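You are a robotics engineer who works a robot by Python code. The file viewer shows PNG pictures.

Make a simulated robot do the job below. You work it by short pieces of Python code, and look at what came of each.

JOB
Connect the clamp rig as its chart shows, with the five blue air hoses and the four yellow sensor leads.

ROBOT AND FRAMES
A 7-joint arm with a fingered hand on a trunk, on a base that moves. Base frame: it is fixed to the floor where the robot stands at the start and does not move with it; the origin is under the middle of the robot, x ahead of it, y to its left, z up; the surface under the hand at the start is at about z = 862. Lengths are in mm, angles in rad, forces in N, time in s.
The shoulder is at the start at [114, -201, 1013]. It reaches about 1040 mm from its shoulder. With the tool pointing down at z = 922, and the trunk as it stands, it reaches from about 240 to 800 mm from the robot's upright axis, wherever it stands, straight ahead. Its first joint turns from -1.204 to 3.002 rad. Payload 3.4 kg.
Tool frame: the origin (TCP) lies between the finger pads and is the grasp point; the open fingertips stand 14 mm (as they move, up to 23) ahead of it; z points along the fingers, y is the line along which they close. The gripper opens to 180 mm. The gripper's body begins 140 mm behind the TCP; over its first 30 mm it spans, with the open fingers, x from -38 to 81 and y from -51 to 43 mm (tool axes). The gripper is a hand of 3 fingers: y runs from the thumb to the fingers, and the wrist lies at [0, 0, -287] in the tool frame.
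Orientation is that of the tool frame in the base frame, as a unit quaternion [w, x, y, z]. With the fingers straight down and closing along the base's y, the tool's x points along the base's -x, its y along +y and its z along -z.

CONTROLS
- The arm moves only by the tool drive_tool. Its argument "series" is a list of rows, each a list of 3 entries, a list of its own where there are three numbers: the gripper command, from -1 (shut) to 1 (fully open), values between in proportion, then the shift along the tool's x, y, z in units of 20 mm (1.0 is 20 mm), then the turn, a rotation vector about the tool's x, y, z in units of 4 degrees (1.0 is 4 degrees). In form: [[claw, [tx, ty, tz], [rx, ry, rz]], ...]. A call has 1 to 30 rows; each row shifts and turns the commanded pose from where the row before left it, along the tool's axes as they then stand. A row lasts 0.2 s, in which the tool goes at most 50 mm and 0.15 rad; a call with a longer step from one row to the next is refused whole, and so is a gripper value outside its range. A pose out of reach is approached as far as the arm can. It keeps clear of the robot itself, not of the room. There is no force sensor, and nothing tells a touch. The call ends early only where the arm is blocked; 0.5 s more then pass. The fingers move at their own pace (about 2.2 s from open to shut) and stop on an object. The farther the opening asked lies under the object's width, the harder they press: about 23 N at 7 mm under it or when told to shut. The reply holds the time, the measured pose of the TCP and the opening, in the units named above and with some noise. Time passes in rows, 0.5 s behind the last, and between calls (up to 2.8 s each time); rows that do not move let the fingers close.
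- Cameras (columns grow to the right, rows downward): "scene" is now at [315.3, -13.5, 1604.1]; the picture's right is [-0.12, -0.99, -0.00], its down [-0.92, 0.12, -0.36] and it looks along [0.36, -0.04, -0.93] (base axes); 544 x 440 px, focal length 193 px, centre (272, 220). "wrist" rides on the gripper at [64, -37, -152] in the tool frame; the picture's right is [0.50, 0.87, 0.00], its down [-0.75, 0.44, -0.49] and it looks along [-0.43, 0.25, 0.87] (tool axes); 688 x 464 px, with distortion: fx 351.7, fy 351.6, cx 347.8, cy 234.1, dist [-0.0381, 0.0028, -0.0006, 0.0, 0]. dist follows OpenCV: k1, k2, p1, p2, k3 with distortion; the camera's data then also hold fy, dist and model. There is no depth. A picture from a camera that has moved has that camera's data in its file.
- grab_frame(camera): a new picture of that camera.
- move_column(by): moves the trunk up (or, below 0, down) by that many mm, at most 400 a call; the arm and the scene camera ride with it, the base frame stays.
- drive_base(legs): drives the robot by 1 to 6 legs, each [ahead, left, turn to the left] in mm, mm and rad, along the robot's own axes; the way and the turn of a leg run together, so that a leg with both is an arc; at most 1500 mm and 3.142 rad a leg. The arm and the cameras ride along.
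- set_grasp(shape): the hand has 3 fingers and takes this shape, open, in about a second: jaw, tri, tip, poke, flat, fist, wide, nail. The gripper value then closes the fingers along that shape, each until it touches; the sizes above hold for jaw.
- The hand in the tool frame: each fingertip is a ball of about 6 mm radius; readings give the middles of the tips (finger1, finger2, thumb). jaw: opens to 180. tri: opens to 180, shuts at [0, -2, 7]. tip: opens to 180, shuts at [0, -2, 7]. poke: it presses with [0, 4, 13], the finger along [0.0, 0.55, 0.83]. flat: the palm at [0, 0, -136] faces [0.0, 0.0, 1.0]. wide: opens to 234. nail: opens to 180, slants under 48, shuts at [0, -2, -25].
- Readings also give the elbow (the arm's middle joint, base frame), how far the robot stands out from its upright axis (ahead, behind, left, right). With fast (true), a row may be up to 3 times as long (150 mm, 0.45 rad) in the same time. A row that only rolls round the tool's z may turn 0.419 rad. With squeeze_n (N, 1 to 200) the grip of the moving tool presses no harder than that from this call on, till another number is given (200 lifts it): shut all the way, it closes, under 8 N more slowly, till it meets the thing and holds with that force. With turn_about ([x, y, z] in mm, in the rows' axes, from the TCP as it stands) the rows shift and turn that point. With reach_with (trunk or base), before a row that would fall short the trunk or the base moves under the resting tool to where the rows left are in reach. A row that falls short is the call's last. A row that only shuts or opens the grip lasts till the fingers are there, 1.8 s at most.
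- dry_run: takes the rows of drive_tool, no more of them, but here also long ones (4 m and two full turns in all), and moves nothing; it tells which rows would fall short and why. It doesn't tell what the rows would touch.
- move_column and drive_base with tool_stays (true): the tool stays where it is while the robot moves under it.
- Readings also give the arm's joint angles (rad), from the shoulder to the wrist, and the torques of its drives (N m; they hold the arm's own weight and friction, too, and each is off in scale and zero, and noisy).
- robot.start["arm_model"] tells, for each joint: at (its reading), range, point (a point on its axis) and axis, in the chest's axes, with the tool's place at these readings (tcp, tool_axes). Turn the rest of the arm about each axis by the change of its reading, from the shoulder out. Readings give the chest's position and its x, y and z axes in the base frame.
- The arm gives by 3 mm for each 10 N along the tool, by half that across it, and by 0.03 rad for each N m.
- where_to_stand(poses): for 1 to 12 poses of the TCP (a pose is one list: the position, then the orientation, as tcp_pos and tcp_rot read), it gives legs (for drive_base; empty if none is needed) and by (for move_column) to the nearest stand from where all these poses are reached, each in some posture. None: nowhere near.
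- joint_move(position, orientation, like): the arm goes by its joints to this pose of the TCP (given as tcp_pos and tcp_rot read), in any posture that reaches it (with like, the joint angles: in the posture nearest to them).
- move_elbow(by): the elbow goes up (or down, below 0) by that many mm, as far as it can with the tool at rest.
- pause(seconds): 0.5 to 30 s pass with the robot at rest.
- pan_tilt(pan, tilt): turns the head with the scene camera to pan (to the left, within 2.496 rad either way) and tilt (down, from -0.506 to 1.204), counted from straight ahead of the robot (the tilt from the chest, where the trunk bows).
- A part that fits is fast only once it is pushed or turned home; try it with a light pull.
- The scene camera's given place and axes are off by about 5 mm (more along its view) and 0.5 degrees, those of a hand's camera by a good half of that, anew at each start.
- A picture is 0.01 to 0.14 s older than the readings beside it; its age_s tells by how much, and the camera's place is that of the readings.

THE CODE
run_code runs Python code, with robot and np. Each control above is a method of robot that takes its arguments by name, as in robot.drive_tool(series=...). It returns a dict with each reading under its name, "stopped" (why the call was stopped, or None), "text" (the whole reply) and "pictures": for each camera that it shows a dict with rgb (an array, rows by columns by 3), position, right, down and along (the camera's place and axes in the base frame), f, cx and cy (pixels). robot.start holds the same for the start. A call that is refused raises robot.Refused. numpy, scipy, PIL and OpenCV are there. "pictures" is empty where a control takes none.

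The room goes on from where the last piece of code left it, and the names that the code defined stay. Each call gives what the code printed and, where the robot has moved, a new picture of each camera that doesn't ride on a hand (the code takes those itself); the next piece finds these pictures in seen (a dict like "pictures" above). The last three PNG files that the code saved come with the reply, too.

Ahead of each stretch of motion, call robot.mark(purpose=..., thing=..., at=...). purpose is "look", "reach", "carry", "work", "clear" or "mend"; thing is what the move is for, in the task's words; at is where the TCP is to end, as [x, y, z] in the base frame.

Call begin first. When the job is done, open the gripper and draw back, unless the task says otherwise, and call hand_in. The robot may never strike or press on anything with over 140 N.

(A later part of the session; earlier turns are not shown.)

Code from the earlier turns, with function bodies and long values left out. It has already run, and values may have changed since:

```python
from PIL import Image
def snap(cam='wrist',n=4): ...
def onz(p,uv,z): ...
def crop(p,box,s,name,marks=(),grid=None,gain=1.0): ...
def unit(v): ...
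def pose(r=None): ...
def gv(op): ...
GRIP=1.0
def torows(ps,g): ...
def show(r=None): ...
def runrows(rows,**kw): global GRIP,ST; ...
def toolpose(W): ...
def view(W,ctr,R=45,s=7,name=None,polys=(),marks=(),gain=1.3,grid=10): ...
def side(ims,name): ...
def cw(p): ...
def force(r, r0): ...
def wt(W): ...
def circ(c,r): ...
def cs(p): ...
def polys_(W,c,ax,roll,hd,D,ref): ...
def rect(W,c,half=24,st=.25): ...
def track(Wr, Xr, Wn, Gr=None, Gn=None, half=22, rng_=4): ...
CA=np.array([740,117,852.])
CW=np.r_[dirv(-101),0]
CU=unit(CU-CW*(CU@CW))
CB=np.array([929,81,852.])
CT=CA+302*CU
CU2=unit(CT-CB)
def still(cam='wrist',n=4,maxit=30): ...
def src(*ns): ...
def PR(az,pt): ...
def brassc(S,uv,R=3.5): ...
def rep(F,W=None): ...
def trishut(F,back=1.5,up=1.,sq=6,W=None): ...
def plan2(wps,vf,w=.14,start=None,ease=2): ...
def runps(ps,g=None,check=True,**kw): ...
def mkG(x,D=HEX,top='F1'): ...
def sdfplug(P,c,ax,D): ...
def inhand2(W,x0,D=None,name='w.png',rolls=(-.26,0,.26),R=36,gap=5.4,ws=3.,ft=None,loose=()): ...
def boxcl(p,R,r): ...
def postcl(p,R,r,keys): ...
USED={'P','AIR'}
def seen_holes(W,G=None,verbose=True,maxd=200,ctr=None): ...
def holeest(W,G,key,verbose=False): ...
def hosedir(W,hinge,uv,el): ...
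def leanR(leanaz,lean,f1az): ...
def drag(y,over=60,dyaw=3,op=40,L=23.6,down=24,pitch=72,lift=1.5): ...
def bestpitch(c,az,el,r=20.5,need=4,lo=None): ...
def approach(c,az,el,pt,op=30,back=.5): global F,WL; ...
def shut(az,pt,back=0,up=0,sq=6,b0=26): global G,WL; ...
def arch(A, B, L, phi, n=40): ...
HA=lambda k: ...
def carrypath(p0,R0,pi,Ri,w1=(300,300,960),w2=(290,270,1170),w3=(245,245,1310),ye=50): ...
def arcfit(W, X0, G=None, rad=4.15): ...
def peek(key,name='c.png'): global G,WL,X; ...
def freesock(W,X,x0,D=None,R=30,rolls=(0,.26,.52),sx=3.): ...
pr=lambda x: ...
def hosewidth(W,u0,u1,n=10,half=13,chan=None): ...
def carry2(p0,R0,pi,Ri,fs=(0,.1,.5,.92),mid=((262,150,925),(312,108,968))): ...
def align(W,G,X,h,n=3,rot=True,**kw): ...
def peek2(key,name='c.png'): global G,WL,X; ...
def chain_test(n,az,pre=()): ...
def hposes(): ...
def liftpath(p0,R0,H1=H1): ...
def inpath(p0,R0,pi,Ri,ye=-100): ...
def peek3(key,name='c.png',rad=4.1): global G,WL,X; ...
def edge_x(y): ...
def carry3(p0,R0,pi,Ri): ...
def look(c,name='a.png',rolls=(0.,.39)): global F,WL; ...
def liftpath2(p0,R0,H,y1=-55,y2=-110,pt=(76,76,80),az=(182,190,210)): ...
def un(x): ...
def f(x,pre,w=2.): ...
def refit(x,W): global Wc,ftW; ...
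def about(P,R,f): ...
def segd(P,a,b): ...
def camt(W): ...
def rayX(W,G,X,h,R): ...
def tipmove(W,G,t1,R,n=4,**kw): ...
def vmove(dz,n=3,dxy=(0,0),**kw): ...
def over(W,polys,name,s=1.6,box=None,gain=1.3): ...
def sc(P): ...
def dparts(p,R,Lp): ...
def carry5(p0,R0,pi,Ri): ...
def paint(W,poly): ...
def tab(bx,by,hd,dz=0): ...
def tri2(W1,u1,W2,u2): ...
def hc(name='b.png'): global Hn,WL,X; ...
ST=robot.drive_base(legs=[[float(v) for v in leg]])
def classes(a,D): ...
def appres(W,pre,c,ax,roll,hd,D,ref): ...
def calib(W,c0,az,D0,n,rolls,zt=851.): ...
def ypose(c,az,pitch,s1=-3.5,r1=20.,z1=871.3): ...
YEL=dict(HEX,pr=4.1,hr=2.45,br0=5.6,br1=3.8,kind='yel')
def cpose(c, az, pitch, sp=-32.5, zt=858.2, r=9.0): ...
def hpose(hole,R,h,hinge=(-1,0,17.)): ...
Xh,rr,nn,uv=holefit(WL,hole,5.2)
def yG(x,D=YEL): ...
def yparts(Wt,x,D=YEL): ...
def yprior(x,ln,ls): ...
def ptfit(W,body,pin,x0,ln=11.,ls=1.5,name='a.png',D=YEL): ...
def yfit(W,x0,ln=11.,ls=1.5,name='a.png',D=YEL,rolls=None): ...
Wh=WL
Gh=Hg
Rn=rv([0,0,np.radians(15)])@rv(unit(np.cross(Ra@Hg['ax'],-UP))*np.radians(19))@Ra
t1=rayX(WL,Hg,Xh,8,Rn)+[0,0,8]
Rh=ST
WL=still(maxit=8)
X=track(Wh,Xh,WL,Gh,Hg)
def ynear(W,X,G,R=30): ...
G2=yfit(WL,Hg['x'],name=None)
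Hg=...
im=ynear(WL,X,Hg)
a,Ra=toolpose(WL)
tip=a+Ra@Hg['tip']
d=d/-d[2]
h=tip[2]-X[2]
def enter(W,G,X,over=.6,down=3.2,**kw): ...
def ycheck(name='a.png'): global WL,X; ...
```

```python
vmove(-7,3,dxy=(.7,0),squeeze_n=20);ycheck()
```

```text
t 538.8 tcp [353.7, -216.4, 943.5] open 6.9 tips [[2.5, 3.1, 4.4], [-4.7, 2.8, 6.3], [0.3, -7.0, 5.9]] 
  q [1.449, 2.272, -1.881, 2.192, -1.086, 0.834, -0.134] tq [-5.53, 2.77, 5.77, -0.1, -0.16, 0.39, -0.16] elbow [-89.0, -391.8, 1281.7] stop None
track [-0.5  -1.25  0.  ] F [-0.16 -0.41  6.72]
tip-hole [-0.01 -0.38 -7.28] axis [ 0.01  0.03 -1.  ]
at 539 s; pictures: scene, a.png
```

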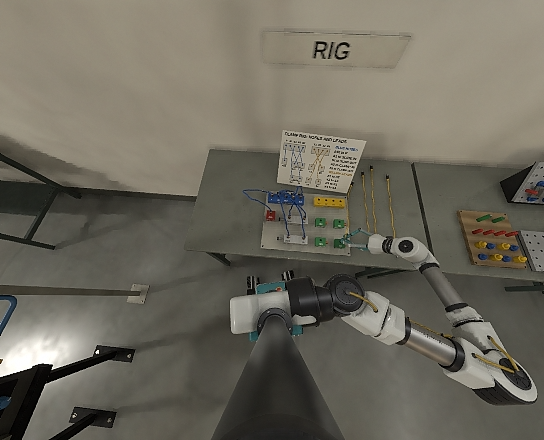

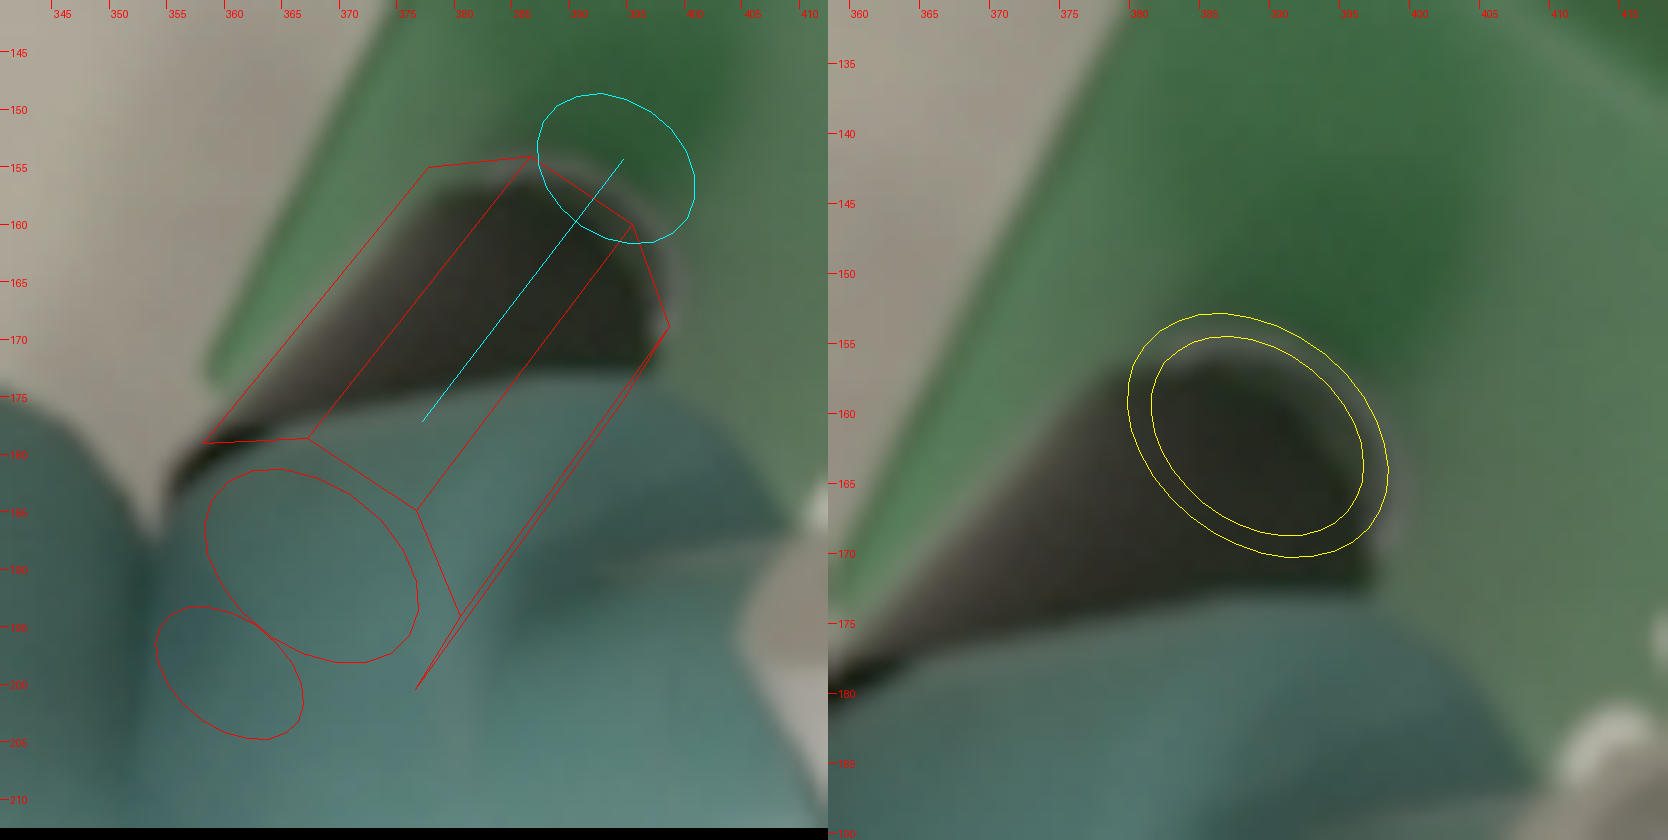

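```python
vmove(-13,4);ycheck()
```

```text
t 540.6 tcp [352.0, -217.1, 934.0] open 6.8 tips [[1.2, 0.9, 4.1], [-6.1, 1.2, 5.1], [0.0, -6.2, 4.7]] 
  q [1.454, 2.265, -1.92, 2.18, -1.086, 0.81, -0.157] tq [-7.1, 3.16, 3.76, -1.87, -1.5, 0.58, -0.18] elbow [-89.6, -391.8, 1283.5] stop None
track [-0.25 -3.75  0.  ] F [-0.26  0.86 13.88]
tip-hole [  0.15   2.03 -17.6 ] axis [ 0.01  0.04 -1.  ]
at 541 s; pictures: scene, a.png
```

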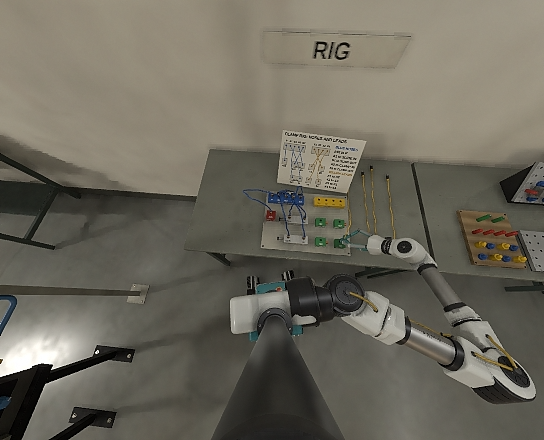

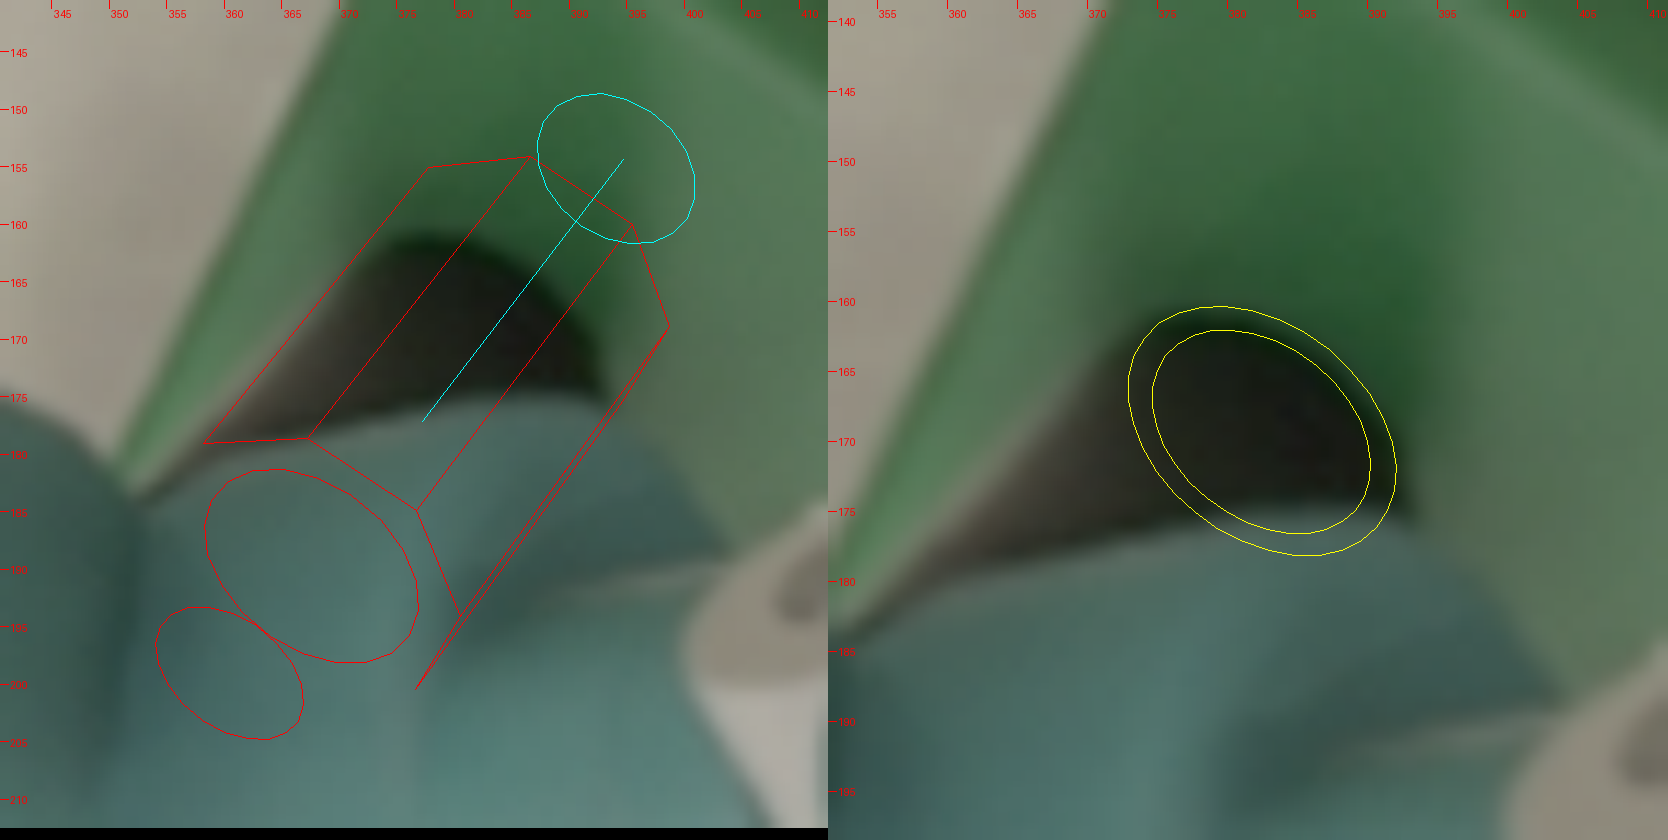

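```python
Wa=WL;vmove(-4.5,2);ycheck('b.png')
def rectpair(Ws,X,name,half=32):
    ims=[]
    for W in Ws:
        im,uv=rect(W,X,half);im=Image.fromarray((255*(im/255.)**(1/1.6)).astype(np.uint8));ims.append(im.resize((640,640),Image.BICUBIC))
    side(ims,name)
rectpair([Wh,Wa,WL],Xh,'a.png')
```

```text
t 541.3 tcp [351.3, -215.1, 931.8] open 7.7 tips [[-1.8, 1.0, 2.7], [-6.7, -0.1, 3.9], [0.0, -7.4, 5.9]] 
  q [1.457, 2.262, -1.929, 2.175, -1.082, 0.805, -0.168] tq [-8.74, 2.03, 1.94, -3.33, -2.79, 0.55, -0.19] elbow [-86.5, -391.6, 1279.1] stop None
track [ 0. -3.  0.] F [-2.42  0.51 22.66]
tip-hole [  0.33   2.19 -19.52] axis [ 0.02  0.04 -1.  ]
at 542 s; pictures: scene, b.png, a.png
```

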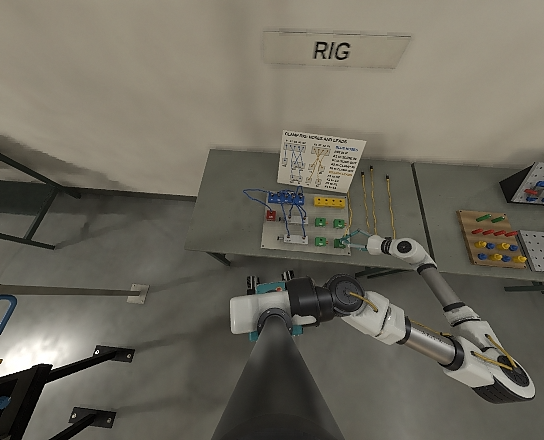

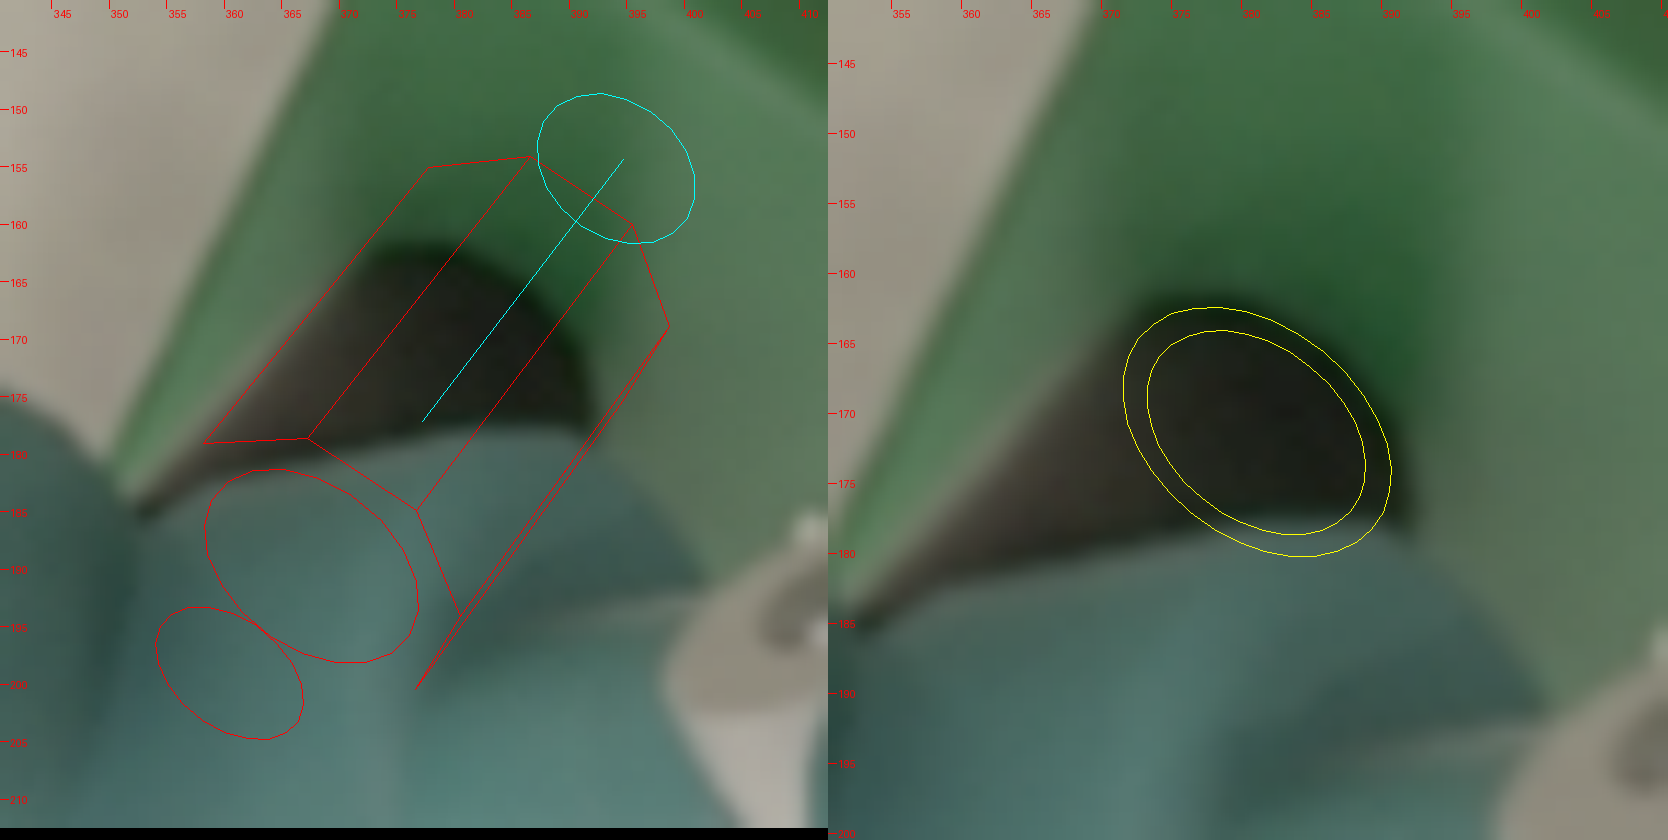

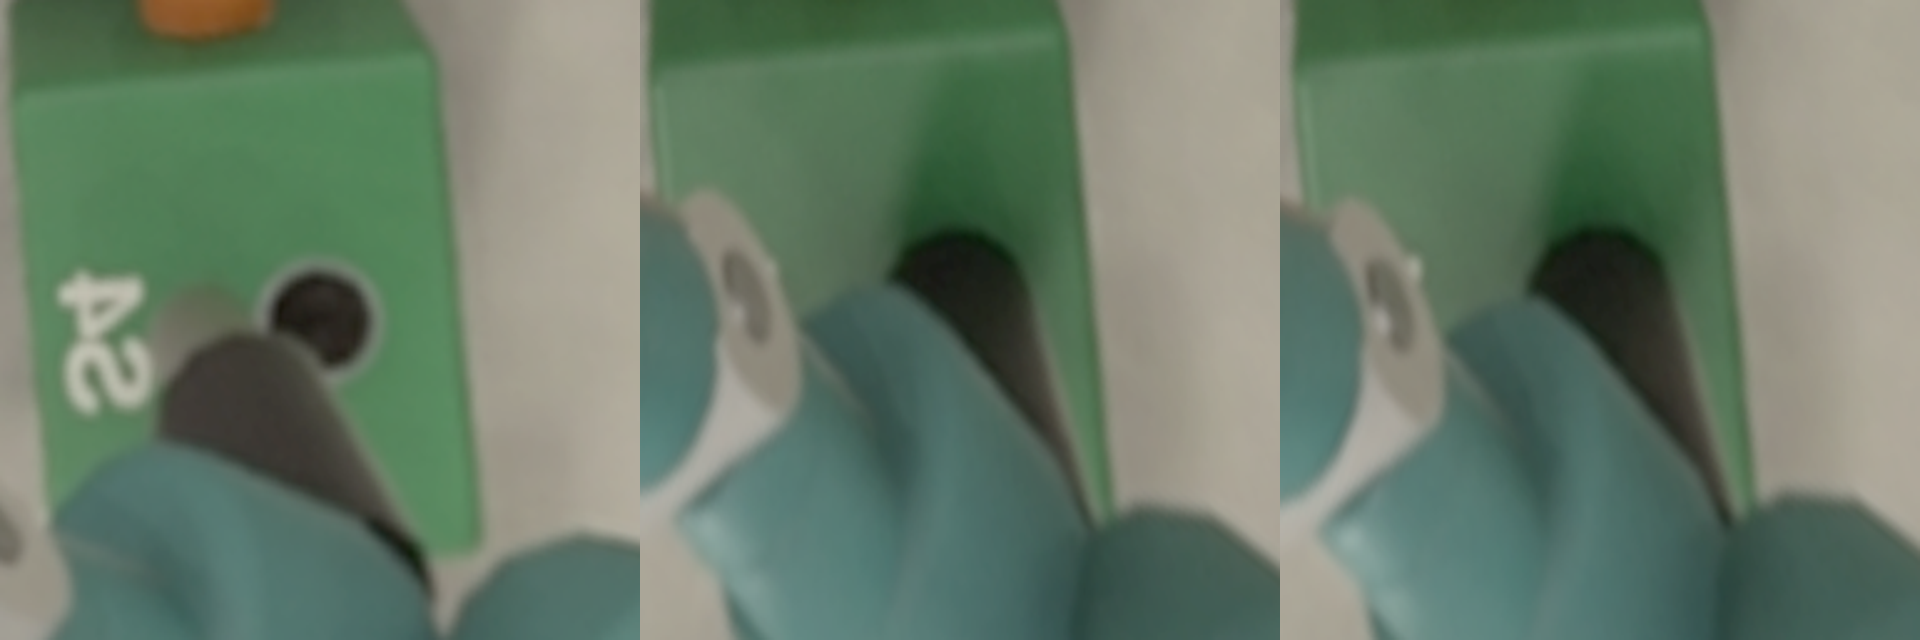

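```python
vmove(21,5);ycheck('b.png');rectpair([Wh,Wa,WL],Xh,'a.png')
```

```text
t 545.7 tcp [353.3, -216.5, 939.5] open 6.0 tips [[-1.8, 2.1, 3.2], [-5.8, 1.5, 4.8], [-0.3, -6.2, 6.1]] 
  q [1.429, 2.262, -1.878, 2.194, -1.089, 0.82, -0.127] tq [-0.68, 3.81, 12.64, 2.06, 2.84, -1.42, -0.08] elbow [-84.3, -395.3, 1286.8] stop None
track [ 0. -2.  0.] F [ -2.15   1.04 -12.37]
tip-hole [  1.57   0.17 -11.33] axis [ 0.    0.03 -1.  ]
at 546 s; pictures: scene, b.png, a.png
```

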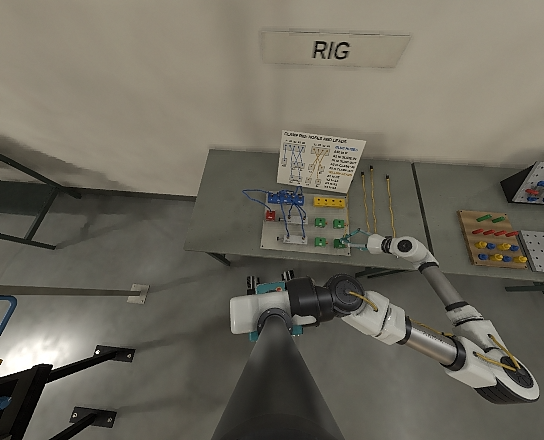

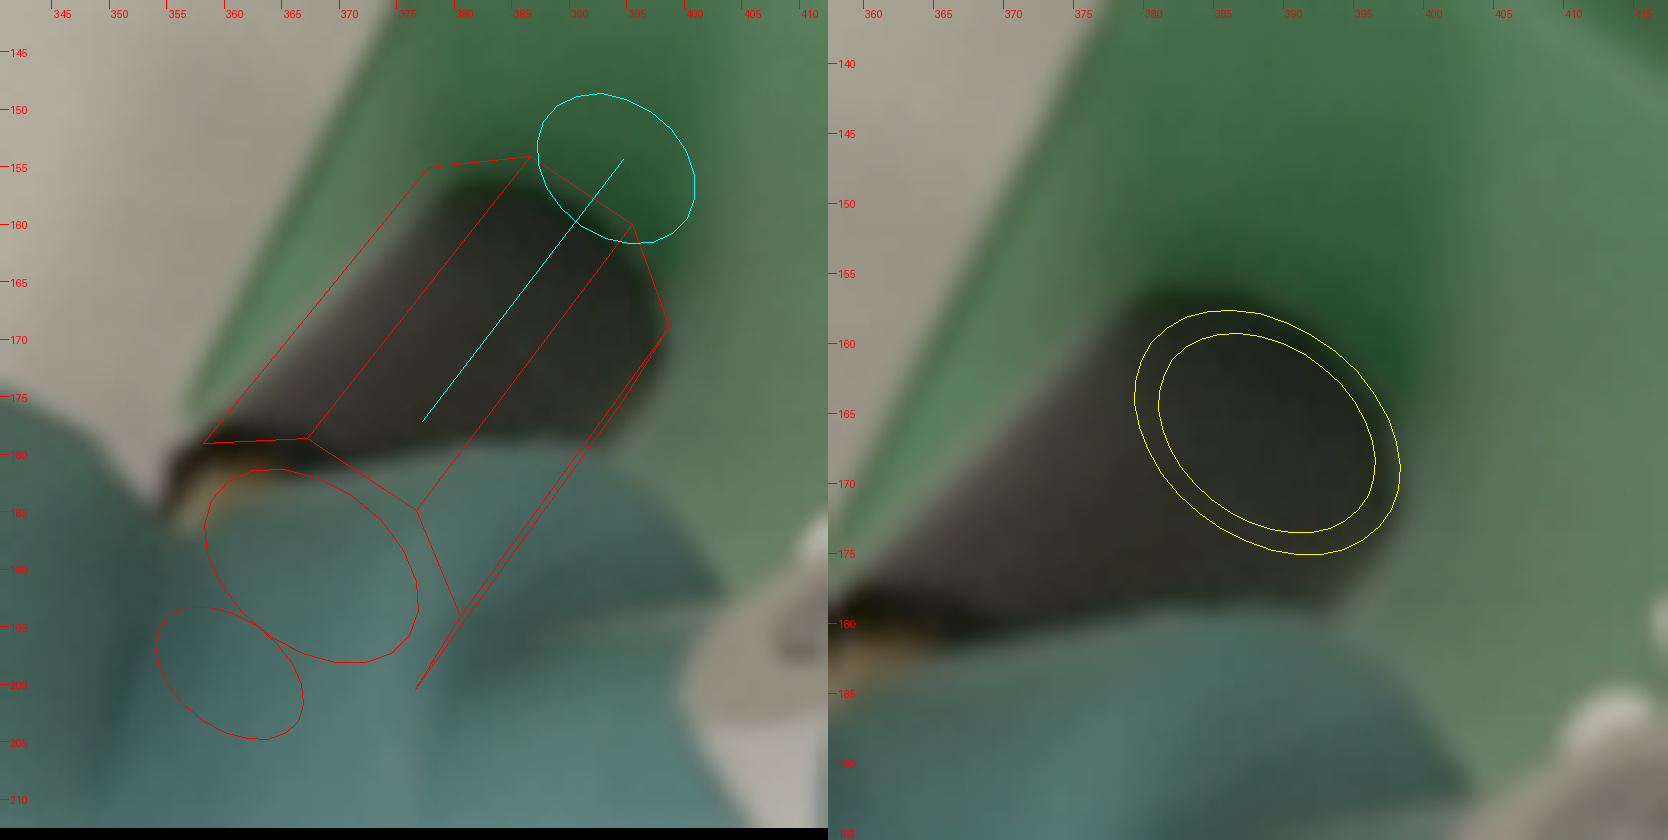

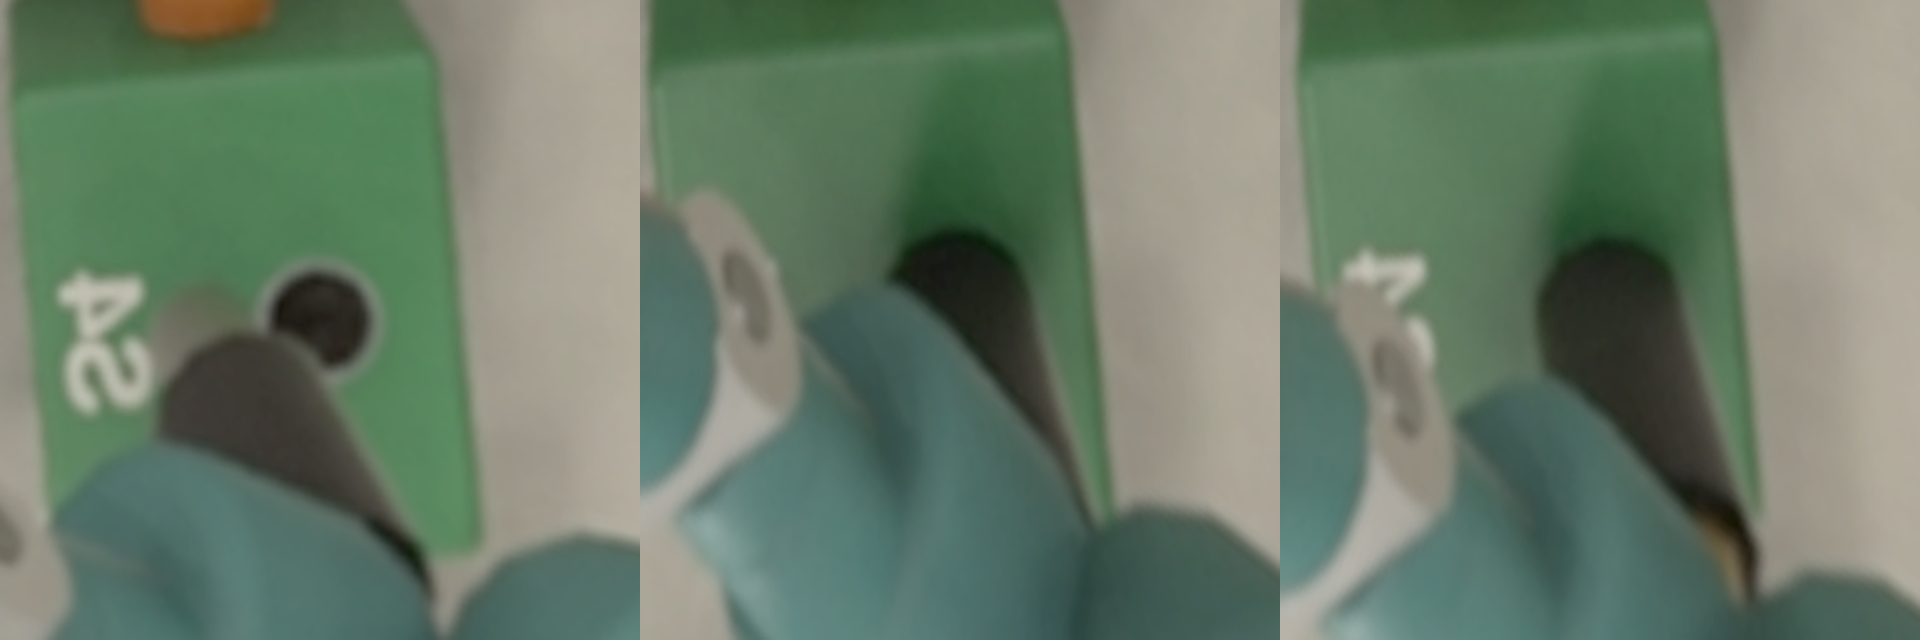

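```python
USED.append('S4') if isinstance(USED,list) else USED.add('S4')
S=snap('scene',8);view(cs(S),(354,186),24,17,'a.png',gain=1.4,grid=5)
for u in [(354.3,184),(352.8,187),(350,193),(362,173),(370.6,167),(386.8,177)]: print(u,onz(cs(S),u,858))
```

```text
(354.3, 184) [ 719.17 -350.79  858.  ]
(352.8, 187) [ 698.56 -338.64  858.  ]
(350, 193) [ 658.1  -315.97  858.  ]
(362, 173) [ 796.92 -410.12  858.  ]
(370.6, 167) [ 840.58 -470.87  858.  ]
(386.8, 177) [ 766.31 -554.79  858.  ]
at 546 s; pictures: a.png
```

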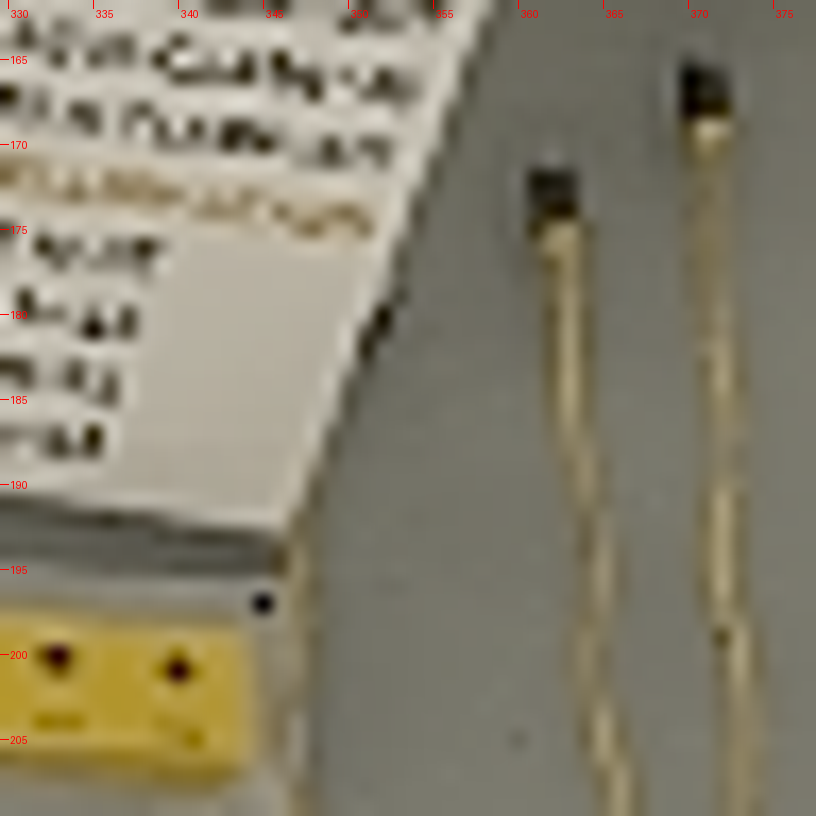

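```python
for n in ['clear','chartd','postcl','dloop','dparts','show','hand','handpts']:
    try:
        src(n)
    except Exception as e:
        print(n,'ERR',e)
S=snap('scene',4);W=snap('wrist',3)
Image.fromarray(S['rgb']).resize((1632,1320),Image.BICUBIC).save('s.png')
Image.fromarray(W['rgb']).resize((1376,928),Image.BICUBIC).save('w.png')
print({k:v for k,v in ST.items() if k not in('pictures','text')})
```

```text
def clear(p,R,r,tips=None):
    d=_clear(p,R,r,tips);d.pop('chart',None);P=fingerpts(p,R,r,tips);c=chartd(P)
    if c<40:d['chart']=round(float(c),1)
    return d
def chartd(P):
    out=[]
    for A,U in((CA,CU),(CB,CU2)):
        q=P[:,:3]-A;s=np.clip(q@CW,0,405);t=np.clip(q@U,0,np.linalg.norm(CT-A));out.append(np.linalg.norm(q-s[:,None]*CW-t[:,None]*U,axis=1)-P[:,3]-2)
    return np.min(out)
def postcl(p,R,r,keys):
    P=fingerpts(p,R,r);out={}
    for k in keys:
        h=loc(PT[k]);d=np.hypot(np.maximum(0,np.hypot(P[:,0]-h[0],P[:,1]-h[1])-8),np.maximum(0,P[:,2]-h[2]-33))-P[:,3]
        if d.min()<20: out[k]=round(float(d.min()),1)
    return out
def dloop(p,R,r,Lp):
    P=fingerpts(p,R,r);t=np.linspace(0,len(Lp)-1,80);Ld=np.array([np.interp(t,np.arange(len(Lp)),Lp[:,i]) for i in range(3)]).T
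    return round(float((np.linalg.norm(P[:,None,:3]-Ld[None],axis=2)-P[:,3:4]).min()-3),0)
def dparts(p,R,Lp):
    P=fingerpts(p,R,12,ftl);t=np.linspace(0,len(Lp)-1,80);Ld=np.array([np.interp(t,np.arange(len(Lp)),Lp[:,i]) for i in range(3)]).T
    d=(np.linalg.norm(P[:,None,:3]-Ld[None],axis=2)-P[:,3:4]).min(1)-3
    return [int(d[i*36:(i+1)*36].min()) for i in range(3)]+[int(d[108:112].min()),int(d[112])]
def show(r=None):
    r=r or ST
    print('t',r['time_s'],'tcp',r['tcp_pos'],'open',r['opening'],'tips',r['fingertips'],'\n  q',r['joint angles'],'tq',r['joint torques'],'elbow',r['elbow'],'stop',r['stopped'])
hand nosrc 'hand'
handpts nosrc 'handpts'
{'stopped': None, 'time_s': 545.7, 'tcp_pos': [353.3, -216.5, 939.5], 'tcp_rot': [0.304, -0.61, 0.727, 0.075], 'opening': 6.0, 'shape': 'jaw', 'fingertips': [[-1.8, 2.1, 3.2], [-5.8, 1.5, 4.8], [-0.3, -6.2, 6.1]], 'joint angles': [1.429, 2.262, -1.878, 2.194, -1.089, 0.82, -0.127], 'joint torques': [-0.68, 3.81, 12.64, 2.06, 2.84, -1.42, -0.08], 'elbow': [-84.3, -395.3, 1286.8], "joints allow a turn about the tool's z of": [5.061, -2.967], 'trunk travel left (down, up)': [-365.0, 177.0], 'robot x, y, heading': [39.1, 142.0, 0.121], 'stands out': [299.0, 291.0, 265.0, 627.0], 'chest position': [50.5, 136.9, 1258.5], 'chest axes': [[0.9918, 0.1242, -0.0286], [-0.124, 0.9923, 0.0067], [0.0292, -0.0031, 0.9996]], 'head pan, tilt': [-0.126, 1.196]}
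at 546 s; pictures: s.png, w.png
```

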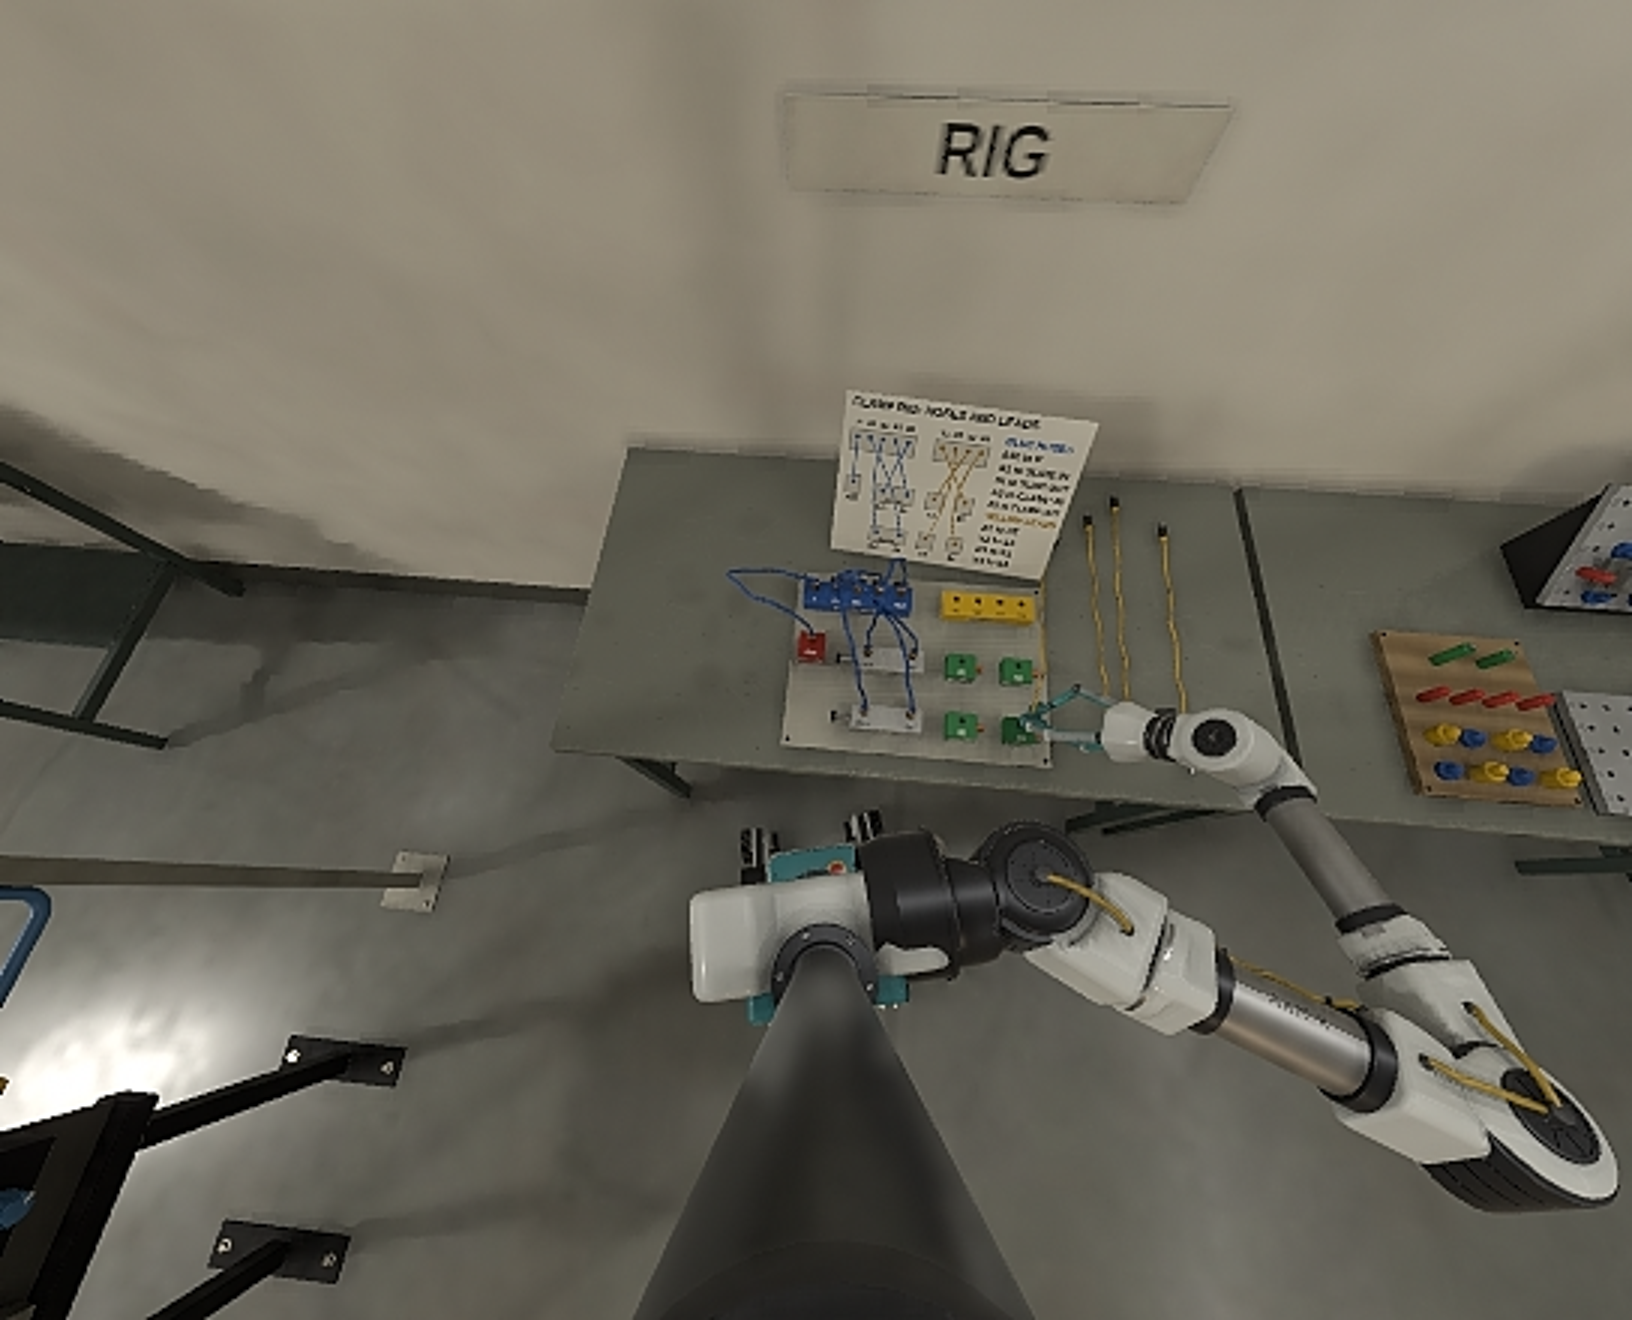

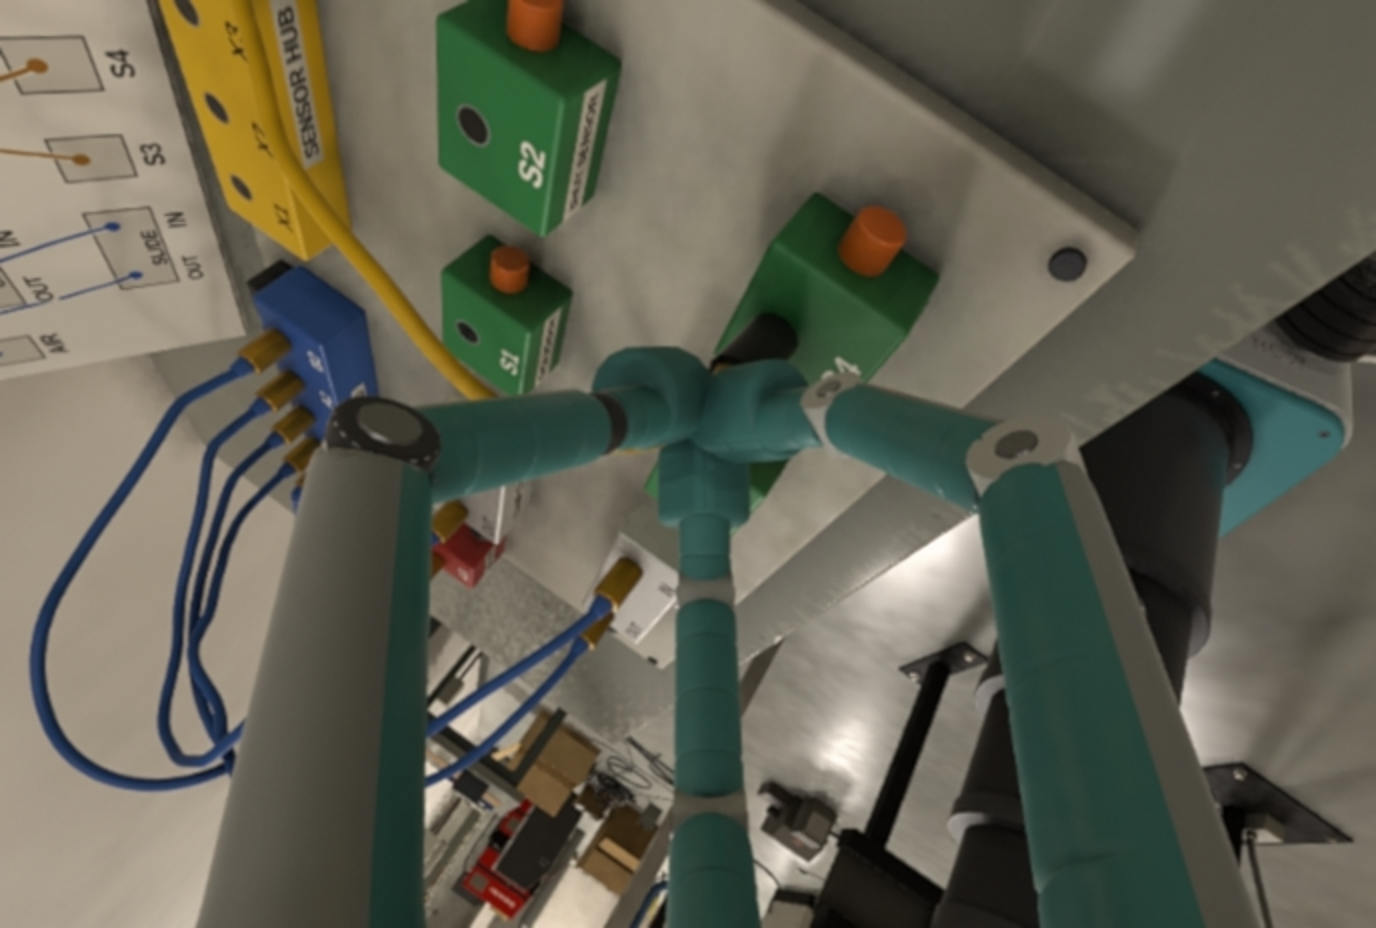

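```python
S=snap('scene',10)
im=crop(S,(325,155,405,250),12,None,gain=1.4,grid=5);im.save('a.png')
for uv in [(351.5,180.5),(363,174),(371.5,168),(387.5,176.5)]:
    print(uv,onz(cs(S),uv,858))
print(CA,CB,CU,CU2,CW,CT)
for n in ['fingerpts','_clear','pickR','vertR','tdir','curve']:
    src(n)
```

```text
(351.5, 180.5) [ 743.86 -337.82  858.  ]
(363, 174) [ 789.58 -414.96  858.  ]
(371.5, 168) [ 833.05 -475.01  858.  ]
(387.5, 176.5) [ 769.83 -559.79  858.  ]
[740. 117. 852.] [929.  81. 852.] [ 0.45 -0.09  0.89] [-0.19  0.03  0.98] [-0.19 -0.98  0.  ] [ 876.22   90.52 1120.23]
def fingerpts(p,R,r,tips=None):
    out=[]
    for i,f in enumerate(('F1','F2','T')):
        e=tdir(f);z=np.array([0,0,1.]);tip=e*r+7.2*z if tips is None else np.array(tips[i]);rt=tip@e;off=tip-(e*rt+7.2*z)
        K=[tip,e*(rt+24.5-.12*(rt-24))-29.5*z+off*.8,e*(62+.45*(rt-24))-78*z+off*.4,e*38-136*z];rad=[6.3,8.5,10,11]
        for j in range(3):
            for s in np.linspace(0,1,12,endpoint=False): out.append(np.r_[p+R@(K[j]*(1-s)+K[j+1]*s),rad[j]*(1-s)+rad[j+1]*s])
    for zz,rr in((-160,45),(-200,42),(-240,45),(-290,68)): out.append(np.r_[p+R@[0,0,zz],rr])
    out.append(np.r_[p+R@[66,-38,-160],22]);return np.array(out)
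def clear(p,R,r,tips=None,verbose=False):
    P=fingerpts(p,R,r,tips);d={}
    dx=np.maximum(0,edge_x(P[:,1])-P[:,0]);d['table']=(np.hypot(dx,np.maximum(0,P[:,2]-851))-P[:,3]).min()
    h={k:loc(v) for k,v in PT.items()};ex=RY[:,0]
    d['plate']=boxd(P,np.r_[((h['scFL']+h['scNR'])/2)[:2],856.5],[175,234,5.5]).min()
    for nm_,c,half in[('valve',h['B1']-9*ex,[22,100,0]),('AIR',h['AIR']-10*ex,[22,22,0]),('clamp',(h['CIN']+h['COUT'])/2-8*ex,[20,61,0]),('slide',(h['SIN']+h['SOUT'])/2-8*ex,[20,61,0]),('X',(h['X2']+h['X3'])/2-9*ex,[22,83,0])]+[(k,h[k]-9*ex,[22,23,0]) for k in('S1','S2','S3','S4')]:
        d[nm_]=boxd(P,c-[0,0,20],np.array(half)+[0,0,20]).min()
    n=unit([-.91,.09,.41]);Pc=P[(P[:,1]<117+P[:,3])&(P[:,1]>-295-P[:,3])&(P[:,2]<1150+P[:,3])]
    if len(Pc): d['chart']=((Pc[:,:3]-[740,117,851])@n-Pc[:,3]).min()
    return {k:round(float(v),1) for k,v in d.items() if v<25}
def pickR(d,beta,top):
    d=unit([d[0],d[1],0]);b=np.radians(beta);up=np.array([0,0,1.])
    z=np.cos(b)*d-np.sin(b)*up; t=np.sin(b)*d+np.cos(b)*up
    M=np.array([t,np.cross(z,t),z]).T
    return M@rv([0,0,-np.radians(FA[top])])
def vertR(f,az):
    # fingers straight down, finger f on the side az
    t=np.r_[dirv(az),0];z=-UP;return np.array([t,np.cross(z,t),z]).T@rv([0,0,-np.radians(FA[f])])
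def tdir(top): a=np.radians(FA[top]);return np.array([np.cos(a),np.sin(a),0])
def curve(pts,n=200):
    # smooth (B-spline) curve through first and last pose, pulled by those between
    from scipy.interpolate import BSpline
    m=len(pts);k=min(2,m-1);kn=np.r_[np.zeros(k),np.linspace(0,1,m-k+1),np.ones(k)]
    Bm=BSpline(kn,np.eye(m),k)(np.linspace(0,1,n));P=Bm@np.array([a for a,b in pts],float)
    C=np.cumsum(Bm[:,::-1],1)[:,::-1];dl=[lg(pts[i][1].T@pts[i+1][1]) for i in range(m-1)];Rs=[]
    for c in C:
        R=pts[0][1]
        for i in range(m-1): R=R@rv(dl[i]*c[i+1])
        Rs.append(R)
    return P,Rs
at 546 s; pictures: a.png
```

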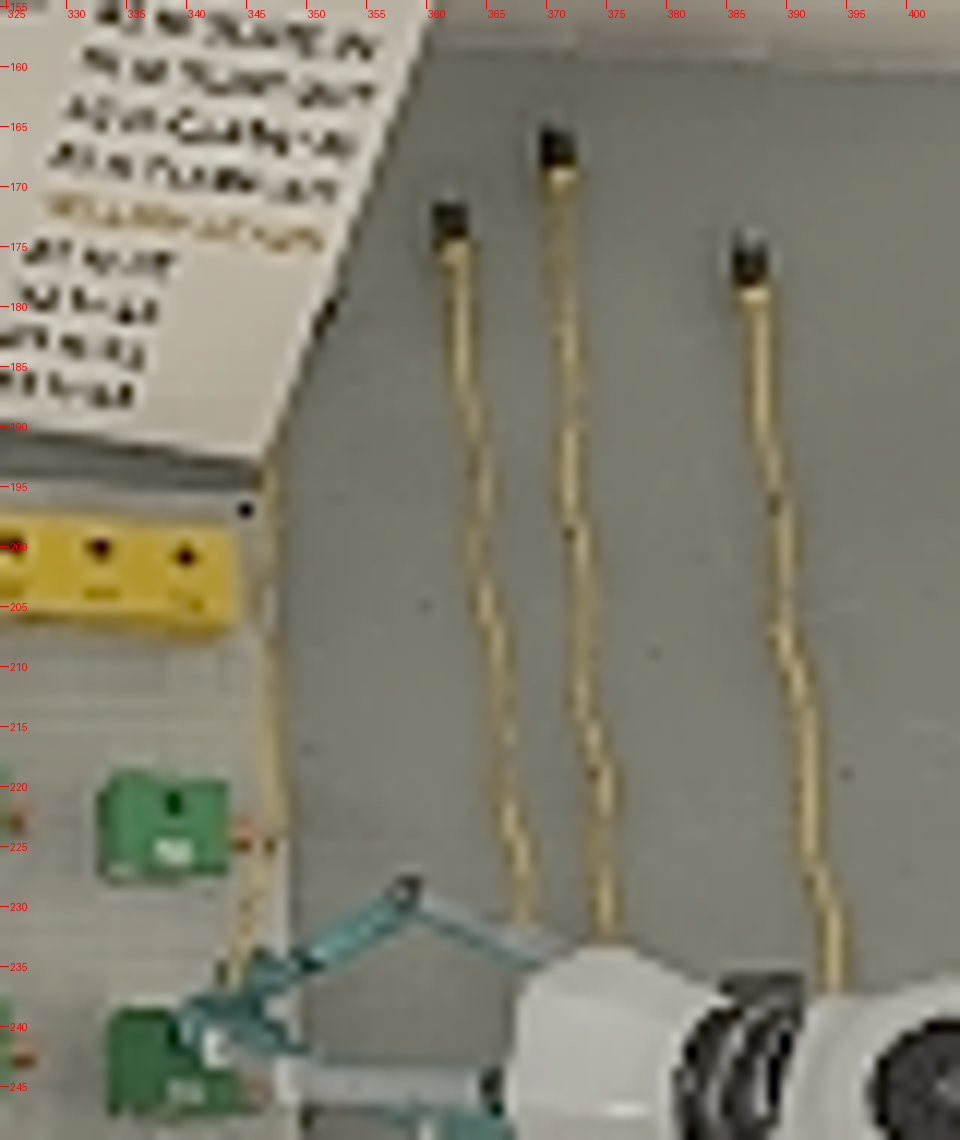

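```python
p,R=pose()
ps=[(p,R),(p+[0,0,-2.5],R),(p+[0,0,-5.5],R),(p+[0,0,-6.5],R),(p+[0,0,-6.5]-R[:,2]*1,R)]
b=p+[0,0,-6.5]
for d in (5,13,25,38,48,53): ps.append((b-R[:,2]*d,R))
g=[-1,-1,gv(16),gv(24),gv(24)]+[gv(24)]*5
robot.mark(purpose='clear',thing='yellow lead X4-S4, plug in S4',at=ps[-1][0].tolist())
runps(ps,g,squeeze_n=6)
W=still('wrist');S=snap('scene',8)
Image.fromarray(W['rgb']).resize((1376,928),Image.BICUBIC).save('w.png')
crop(S,(300,155,410,260),10,None,gain=1.4,grid=5).save('a.png')
```

```text
t 549.2 tcp [332.2, -242.5, 979.6] open 24.9 tips [[16.3, 8.8, 7.4], [-16.1, 8.6, 7.8], [-0.5, -18.2, 6.2]] 
  q [1.429, 2.37, -1.77, 2.182, -1.004, 0.963, -0.194] tq [-6.29, 3.9, 8.28, 0.18, 0.99, 0.19, -0.12] elbow [-117.6, -374.8, 1293.4] stop None
  rows 10 err [-2.5  -0.53  4.01] [ 0.04 -0.39 -0.1 ]
at 549 s; pictures: scene, w.png, a.png
```

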